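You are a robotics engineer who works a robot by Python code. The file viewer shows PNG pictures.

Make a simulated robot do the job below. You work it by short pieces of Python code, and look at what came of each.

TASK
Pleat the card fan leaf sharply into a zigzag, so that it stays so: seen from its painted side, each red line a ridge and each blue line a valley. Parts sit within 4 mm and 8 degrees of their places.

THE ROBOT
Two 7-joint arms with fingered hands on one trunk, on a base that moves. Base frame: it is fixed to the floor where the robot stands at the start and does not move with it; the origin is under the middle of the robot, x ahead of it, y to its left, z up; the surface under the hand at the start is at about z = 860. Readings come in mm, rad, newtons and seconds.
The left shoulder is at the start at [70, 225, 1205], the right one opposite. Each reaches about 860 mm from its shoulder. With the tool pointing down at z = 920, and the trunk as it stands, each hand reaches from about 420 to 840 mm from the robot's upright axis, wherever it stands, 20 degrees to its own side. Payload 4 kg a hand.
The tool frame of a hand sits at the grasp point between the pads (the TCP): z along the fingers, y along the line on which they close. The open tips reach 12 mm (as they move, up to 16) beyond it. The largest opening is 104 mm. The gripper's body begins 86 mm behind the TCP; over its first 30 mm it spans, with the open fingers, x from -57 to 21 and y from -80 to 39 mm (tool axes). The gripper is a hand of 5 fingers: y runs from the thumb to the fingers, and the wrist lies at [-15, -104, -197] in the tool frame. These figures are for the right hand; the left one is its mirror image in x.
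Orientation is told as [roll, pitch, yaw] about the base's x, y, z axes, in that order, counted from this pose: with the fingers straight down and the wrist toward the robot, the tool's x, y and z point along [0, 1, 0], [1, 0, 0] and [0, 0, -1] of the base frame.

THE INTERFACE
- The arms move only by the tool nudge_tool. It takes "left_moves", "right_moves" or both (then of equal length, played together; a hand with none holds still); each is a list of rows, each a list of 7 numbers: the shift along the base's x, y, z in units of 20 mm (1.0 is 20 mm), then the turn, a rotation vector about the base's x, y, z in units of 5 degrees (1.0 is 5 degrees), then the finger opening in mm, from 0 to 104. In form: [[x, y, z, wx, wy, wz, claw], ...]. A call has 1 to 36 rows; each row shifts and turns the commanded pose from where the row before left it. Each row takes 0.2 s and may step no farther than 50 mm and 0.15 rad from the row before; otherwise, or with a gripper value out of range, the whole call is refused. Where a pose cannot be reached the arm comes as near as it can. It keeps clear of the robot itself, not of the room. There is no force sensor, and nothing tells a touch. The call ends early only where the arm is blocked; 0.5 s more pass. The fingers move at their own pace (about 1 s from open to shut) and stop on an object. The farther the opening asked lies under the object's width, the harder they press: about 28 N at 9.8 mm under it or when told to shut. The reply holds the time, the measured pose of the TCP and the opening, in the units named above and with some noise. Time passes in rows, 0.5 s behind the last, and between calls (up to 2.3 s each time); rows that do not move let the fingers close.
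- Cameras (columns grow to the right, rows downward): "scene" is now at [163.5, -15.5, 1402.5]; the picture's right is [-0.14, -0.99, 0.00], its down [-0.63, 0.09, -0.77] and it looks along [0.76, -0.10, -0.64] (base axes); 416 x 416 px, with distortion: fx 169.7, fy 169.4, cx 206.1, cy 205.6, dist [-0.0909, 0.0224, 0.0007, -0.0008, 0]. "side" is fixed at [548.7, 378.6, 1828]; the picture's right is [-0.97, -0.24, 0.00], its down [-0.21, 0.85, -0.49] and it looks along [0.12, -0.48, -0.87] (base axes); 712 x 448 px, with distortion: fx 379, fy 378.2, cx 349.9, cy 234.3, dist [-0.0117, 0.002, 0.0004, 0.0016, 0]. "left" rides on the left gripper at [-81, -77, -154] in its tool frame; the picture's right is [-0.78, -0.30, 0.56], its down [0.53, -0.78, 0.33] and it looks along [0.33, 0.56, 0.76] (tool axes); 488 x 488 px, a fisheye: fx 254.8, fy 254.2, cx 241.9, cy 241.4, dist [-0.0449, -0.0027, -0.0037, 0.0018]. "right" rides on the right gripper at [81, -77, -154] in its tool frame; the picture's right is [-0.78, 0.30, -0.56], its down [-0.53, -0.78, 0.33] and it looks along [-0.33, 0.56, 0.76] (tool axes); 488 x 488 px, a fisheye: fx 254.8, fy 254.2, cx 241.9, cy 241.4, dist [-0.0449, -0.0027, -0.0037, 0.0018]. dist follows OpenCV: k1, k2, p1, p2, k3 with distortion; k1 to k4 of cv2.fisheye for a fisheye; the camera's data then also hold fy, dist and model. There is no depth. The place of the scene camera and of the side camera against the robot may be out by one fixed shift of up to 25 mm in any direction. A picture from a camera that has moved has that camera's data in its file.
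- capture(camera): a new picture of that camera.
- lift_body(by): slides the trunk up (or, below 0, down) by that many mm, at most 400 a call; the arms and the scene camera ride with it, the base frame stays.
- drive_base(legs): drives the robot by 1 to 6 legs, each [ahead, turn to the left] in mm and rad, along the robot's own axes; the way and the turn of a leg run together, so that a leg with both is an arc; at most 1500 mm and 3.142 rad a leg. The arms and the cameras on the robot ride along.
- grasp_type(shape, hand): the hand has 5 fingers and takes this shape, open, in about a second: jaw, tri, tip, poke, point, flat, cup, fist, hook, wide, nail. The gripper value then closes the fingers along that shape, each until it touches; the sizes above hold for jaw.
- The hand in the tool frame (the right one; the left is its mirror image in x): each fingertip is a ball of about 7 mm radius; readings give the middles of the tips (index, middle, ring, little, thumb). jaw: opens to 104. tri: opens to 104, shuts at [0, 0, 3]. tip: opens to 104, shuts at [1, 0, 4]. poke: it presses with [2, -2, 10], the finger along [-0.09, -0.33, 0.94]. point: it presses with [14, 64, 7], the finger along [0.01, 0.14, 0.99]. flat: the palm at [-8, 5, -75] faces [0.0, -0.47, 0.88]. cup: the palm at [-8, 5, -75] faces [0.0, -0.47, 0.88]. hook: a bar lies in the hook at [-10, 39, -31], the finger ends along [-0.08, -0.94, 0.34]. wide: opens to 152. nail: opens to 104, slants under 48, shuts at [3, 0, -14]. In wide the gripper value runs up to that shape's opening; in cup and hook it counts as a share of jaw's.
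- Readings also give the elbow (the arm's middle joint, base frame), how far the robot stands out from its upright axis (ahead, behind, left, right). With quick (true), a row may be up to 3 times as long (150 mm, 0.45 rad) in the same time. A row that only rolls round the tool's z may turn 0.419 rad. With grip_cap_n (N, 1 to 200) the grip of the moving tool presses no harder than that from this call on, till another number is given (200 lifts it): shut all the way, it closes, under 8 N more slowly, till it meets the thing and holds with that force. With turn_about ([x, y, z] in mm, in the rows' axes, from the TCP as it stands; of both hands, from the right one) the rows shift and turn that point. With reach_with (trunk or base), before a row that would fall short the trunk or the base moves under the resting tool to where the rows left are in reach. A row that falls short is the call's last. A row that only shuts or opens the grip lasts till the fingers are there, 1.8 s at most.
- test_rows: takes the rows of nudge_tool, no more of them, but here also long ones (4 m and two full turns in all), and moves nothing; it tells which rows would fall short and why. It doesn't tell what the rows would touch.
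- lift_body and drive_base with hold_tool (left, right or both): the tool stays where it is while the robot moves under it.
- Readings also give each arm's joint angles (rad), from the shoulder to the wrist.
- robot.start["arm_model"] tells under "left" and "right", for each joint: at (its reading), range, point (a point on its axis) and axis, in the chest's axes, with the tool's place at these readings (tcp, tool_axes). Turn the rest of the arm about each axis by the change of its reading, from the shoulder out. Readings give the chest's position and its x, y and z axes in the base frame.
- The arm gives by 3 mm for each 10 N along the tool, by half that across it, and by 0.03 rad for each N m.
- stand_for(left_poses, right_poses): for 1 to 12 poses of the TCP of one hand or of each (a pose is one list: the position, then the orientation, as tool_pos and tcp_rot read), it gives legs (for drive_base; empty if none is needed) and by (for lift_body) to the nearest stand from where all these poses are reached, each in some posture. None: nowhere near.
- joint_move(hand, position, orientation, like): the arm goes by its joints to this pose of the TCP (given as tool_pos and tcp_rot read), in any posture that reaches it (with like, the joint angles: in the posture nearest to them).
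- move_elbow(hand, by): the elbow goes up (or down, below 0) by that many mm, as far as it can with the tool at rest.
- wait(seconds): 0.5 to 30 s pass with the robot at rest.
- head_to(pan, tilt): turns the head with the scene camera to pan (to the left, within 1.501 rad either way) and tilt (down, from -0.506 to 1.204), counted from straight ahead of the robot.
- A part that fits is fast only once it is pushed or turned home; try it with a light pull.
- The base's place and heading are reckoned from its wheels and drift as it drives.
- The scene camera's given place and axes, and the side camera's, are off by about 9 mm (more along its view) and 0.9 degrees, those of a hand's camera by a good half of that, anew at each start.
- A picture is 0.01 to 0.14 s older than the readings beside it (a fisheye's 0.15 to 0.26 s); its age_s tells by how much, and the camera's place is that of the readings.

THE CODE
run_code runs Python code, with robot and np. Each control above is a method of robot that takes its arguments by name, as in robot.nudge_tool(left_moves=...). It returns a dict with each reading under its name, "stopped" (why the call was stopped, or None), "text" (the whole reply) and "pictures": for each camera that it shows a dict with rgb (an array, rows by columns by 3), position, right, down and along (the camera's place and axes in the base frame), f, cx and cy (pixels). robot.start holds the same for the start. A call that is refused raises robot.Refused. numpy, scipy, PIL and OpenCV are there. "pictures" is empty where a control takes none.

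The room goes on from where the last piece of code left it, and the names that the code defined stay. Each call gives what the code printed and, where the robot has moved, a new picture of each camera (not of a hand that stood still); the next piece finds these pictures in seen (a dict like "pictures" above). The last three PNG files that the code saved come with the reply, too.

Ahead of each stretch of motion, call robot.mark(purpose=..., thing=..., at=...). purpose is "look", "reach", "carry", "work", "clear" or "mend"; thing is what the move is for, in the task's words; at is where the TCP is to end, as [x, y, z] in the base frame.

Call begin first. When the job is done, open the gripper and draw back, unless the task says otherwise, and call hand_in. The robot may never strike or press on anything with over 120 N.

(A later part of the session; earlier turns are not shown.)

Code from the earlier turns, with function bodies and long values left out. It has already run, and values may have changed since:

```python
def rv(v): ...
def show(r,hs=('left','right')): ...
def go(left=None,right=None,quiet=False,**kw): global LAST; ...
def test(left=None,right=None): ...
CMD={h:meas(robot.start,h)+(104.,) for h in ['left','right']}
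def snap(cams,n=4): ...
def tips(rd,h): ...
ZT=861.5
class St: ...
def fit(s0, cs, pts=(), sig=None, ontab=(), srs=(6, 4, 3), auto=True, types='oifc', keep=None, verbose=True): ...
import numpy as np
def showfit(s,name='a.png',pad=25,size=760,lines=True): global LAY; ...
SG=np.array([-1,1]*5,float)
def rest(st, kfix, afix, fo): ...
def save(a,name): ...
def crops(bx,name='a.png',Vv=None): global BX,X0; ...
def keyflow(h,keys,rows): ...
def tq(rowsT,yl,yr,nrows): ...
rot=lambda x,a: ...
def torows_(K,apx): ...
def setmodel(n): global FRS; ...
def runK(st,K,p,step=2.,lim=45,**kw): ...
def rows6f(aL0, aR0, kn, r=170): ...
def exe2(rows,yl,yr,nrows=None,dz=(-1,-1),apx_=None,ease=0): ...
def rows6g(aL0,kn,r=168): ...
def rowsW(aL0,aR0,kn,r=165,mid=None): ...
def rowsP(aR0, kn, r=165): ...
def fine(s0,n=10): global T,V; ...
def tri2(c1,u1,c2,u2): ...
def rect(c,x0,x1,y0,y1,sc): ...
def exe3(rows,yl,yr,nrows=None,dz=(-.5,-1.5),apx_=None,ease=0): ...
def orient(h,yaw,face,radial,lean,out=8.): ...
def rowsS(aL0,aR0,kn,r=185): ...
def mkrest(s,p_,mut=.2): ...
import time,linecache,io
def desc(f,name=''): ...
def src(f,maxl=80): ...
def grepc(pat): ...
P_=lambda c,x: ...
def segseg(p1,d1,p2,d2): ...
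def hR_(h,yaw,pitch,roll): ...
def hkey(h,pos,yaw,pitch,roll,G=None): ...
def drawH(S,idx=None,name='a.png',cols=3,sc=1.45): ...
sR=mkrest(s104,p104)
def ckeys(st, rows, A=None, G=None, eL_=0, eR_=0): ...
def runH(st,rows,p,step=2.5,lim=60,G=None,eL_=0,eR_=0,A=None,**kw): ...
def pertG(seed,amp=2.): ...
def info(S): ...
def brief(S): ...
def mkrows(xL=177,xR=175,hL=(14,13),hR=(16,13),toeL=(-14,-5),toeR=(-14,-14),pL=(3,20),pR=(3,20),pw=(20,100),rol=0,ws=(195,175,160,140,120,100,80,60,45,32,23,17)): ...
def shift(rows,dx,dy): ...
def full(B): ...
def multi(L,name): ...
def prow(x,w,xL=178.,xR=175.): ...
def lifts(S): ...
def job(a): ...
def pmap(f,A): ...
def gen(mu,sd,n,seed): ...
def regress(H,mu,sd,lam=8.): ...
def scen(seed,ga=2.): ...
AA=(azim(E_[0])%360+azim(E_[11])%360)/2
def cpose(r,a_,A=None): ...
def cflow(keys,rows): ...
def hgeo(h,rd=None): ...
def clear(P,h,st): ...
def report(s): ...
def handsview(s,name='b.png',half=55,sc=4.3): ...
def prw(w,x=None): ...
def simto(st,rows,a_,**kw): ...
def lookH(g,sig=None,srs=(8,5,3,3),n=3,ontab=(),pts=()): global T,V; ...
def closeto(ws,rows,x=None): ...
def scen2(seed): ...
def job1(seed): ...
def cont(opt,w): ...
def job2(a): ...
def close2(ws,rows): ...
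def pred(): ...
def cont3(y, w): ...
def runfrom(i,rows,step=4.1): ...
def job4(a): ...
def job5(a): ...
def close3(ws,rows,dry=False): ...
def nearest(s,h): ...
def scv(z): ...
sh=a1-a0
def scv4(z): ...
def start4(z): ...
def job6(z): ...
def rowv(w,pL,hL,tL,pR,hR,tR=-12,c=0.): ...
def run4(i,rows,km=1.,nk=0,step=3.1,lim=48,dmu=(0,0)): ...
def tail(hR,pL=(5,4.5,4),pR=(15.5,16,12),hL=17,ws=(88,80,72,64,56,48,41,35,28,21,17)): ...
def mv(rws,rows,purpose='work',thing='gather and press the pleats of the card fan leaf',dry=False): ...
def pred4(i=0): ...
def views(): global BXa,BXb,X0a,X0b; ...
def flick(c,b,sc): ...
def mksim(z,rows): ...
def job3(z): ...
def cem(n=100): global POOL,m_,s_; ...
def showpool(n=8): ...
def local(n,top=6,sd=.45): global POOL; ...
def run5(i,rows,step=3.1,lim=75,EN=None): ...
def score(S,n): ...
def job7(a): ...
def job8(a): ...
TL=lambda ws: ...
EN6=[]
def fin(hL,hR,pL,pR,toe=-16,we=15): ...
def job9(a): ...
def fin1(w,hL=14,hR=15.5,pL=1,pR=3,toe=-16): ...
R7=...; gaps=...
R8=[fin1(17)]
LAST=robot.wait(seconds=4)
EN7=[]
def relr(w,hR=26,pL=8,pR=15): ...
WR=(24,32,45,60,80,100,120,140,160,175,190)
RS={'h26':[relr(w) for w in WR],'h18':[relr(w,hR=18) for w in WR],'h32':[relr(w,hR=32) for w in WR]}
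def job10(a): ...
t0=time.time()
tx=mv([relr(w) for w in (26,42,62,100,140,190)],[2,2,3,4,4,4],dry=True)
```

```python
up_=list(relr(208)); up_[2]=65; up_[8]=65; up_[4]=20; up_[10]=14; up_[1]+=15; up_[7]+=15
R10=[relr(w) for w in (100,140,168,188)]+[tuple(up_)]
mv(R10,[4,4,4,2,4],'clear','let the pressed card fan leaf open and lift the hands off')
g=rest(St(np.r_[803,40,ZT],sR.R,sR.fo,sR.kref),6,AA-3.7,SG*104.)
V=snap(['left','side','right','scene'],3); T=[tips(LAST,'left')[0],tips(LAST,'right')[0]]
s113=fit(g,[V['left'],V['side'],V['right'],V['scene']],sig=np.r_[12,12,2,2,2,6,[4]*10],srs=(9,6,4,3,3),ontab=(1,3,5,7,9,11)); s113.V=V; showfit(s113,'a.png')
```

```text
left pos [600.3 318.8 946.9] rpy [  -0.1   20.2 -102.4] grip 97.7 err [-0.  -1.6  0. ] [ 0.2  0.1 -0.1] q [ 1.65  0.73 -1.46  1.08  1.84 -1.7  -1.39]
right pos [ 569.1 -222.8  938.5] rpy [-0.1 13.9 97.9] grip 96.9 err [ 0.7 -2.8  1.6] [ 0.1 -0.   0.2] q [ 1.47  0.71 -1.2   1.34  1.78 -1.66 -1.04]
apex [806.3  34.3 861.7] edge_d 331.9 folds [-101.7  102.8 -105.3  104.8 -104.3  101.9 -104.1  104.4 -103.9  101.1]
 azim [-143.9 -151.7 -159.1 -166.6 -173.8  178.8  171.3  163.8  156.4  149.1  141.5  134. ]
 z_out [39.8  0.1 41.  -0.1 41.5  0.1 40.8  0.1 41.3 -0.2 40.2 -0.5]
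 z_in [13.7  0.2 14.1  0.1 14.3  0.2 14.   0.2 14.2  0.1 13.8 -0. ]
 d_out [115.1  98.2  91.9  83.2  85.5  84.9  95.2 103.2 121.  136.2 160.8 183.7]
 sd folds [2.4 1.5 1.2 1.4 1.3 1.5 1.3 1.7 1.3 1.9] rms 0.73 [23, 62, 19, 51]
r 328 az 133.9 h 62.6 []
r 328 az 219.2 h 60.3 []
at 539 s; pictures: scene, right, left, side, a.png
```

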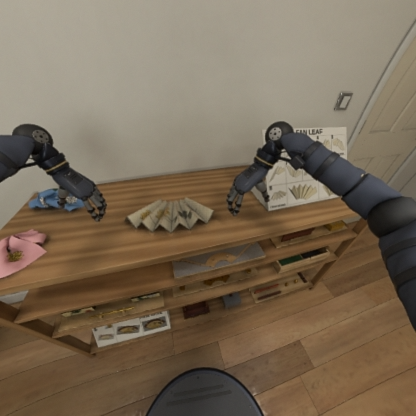

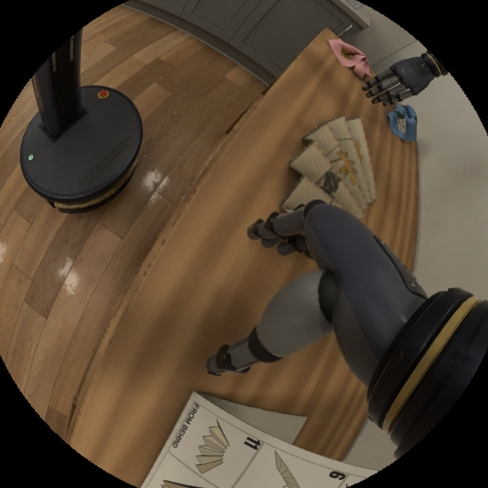

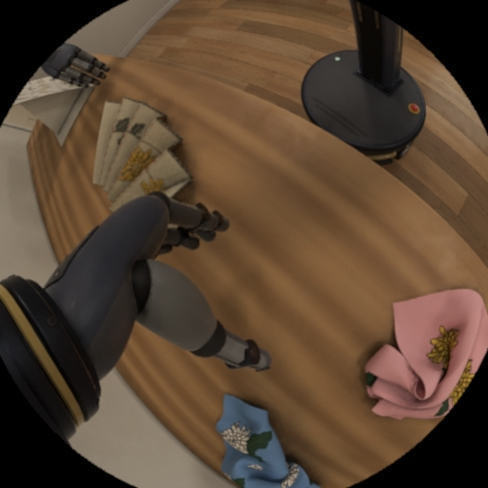

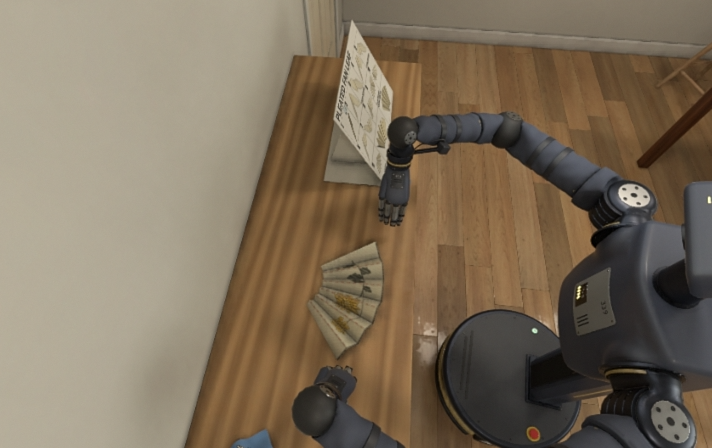

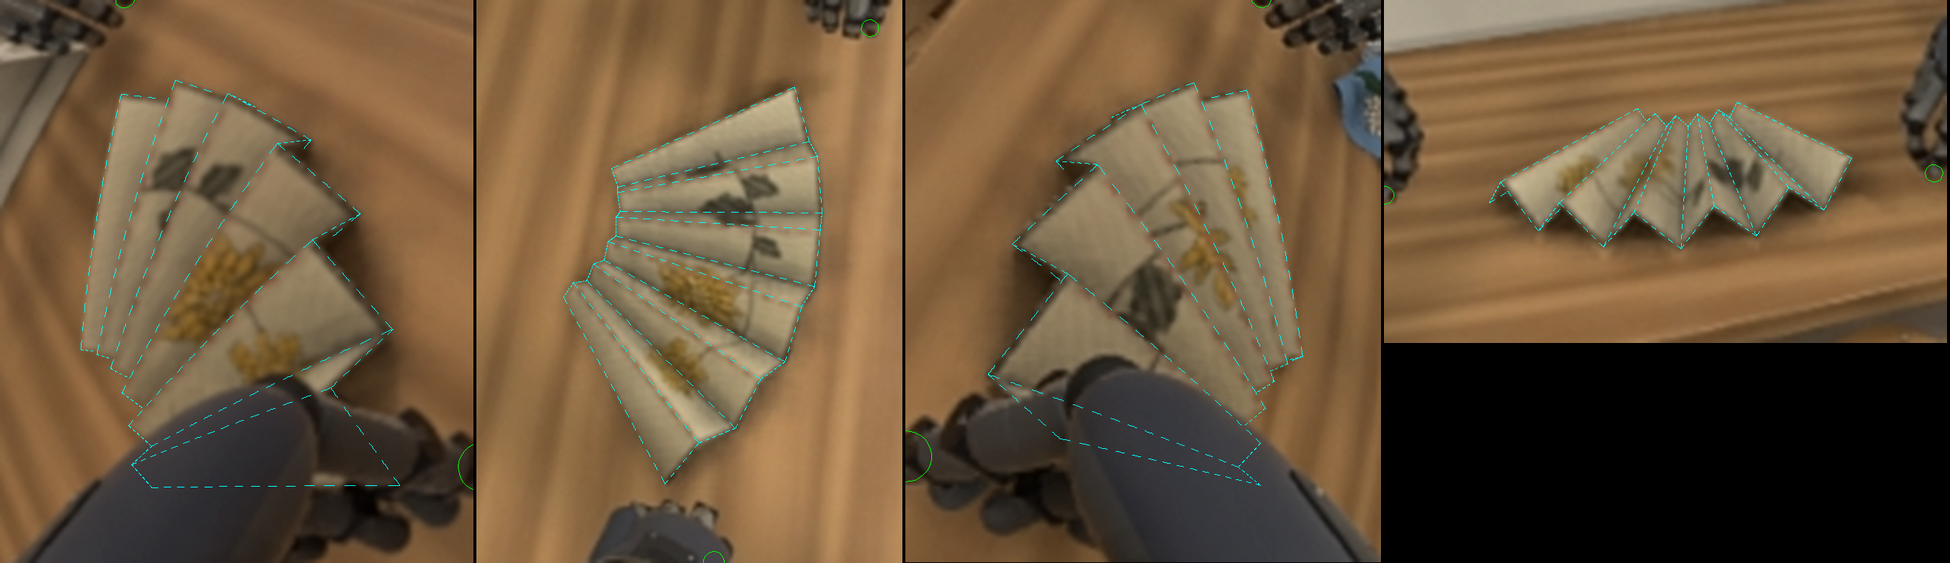

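```python
PL=keyflow('left',[(CMD['left'][0]+np.array([-100,-15,95.]),rv([0,0,np.radians(15)])@CMD['left'][1],104.)],[7])
PR=keyflow('right',[(CMD['right'][0]+np.array([-100,25,95.]),rv([0,0,np.radians(-15)])@CMD['right'][1],104.)],[7])
tx=test(PL,PR); print(tx[:40])
if tx.startswith('every row'):
    robot.mark(purpose='clear',thing='draw the hands back from the pleated card fan leaf',at=[float(x) for x in PR[-1][0]]); go(PL,PR)
    LAST=robot.wait(seconds=3)
    s114=fine(s113,4); showfit(s114,'a.png',lines=False)
    S0_=robot.start['pictures']['side']['rgb']; save(np.hstack([S0_[:,150:500],V['side']['rgb'][:,150:500]]).repeat(2,0).repeat(2,1),'b.png')
```

```text
every row is in reach
left fingertips at
left pos [ 500.   305.6 1041.1] rpy [  0.1  20.1 -87.5] grip 97.7 err [-0.3  0.2 -0.8] [ 0.1 -0.1 -0.2] q [ 1.8   0.97 -1.37  1.54  1.93 -1.77 -0.84]
right pos [ 468.3 -196.3 1034.2] rpy [ 0.3 14.2 82.9] grip 96.9 err [-0.1 -1.3  2.3] [-0.2  0.3  0.1] q [ 1.59  0.86 -1.1   1.76  1.88 -1.69 -0.45]
apex [806.7  34.4 861.7] edge_d 332.3 folds [-101.8  104.5 -104.   101.6 -103.5  102.8 -103.2  102.6 -105.1  104.1]
 azim [-143.7 -151.6 -158.9 -166.3 -173.8  178.6  171.2  163.7  156.1  148.8  141.4  134.1]
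 z_out [38.8 -0.2 41.4  0.2 40.8  0.2 41.2  0.3 40.9 -0.4 40.9 -0.4]
 z_in [13.4  0.1 14.2  0.2 14.   0.2 14.2  0.2 14.   0.  14.1 -0. ]
 d_out [115.8  98.5  92.5  83.7  85.7  85.4  95.7 103.7 121.9 137.5 161.5 183.6]
 sd folds [2.  1.7 1.4 1.6 1.3 1.5 1.3 2.1 1.4 2.1] rms 0.64 [27, 60, 19, 53]
at 550 s; pictures: scene, right, left, side, a.png, b.png
```

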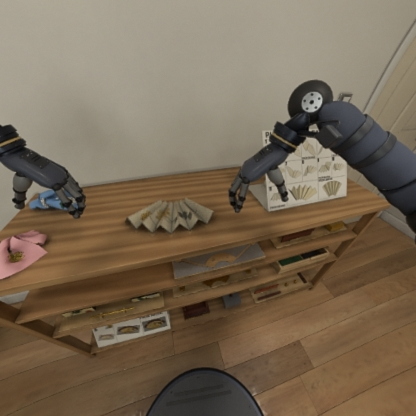

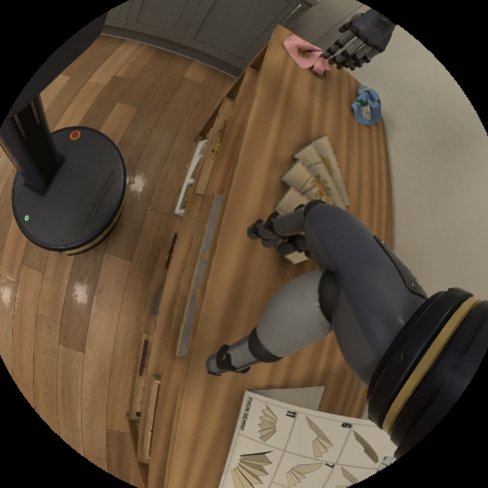

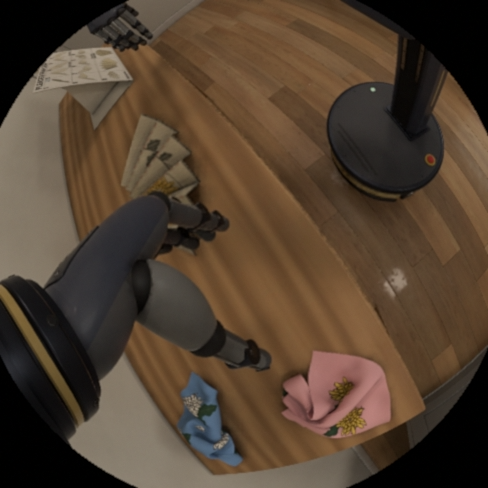

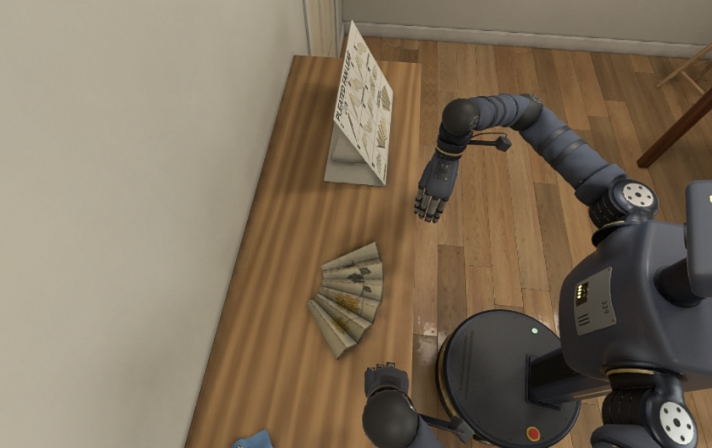

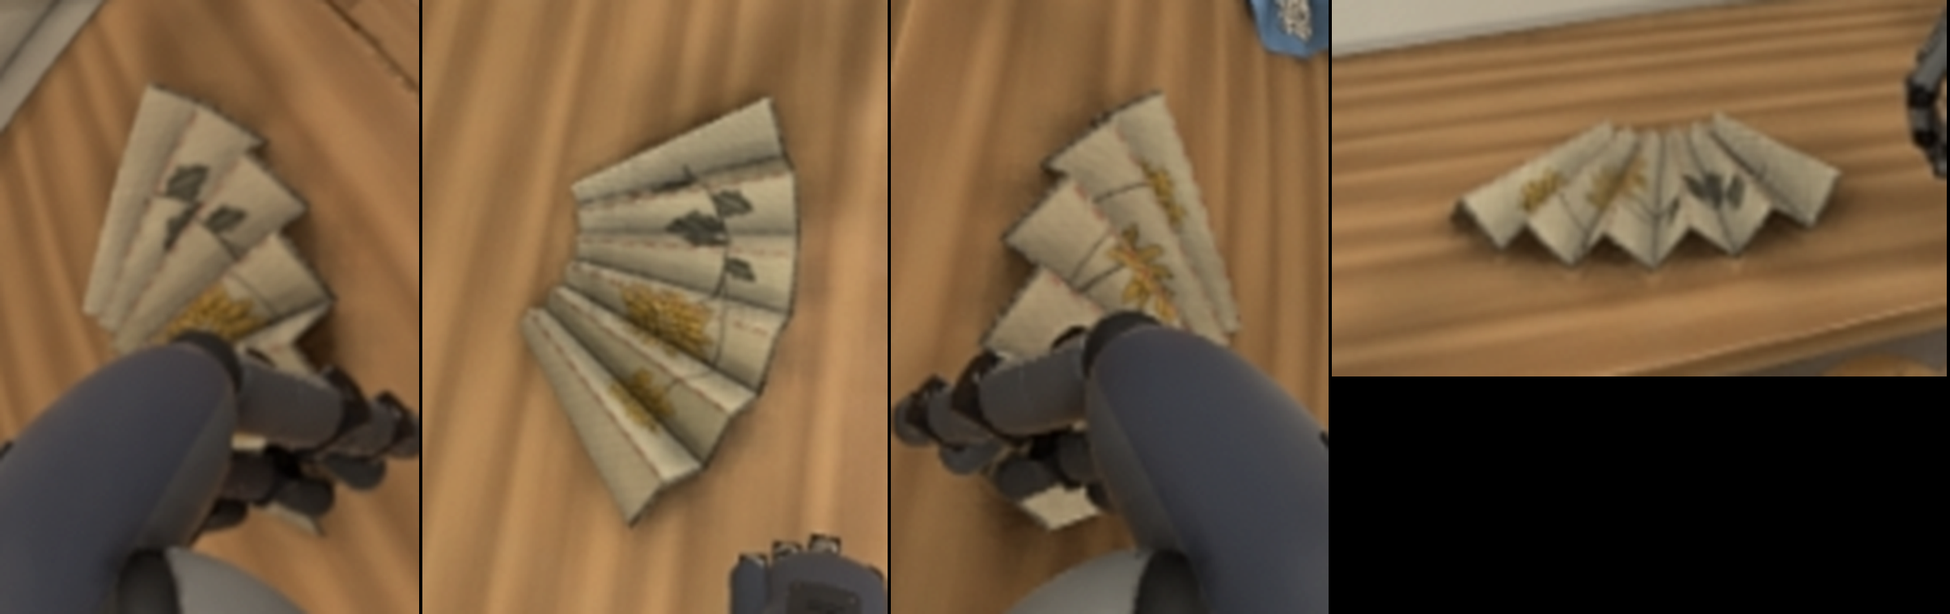

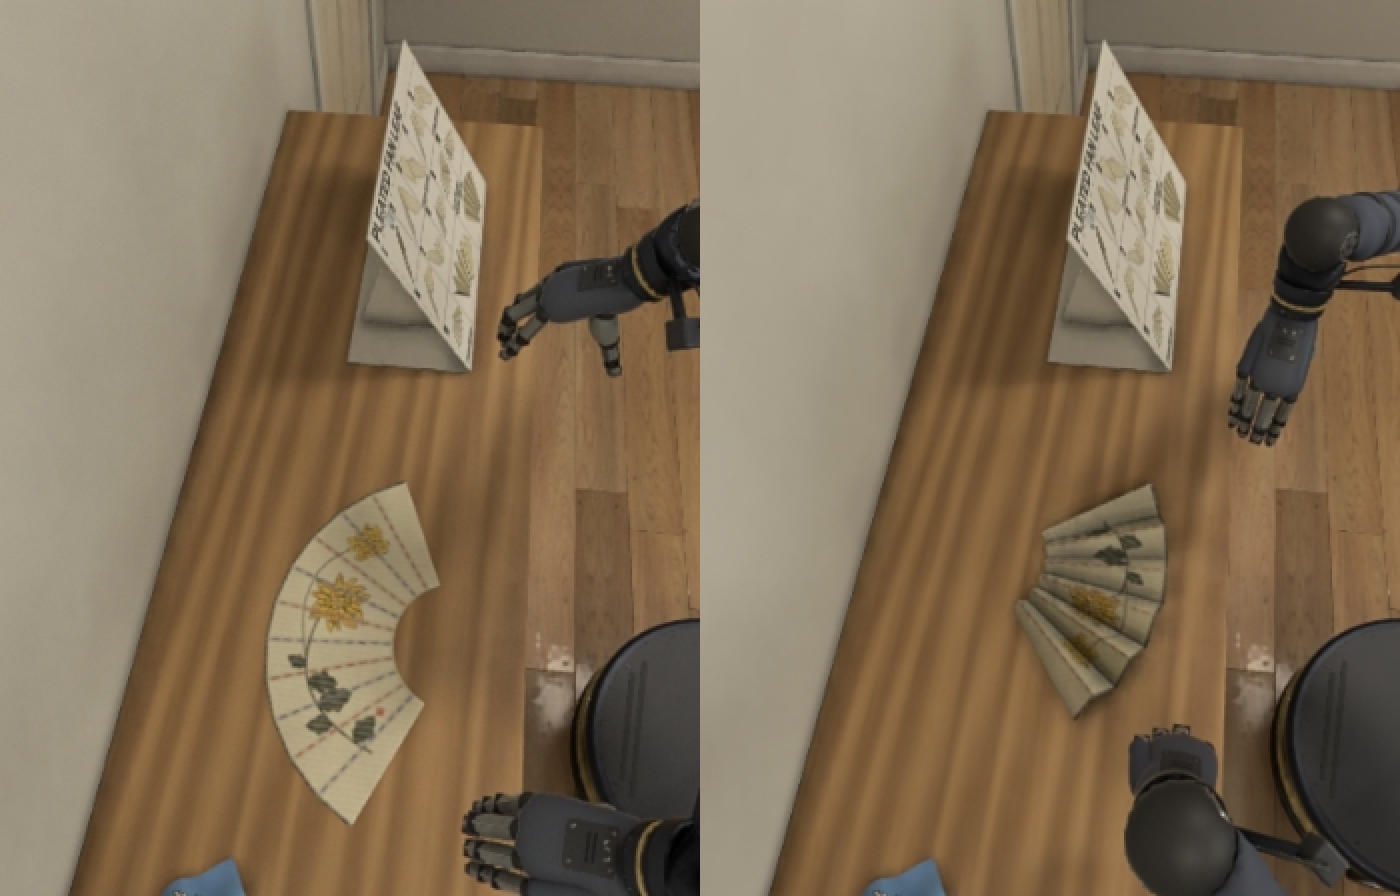

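Request:
hand_in()

```text
Handed in.
```

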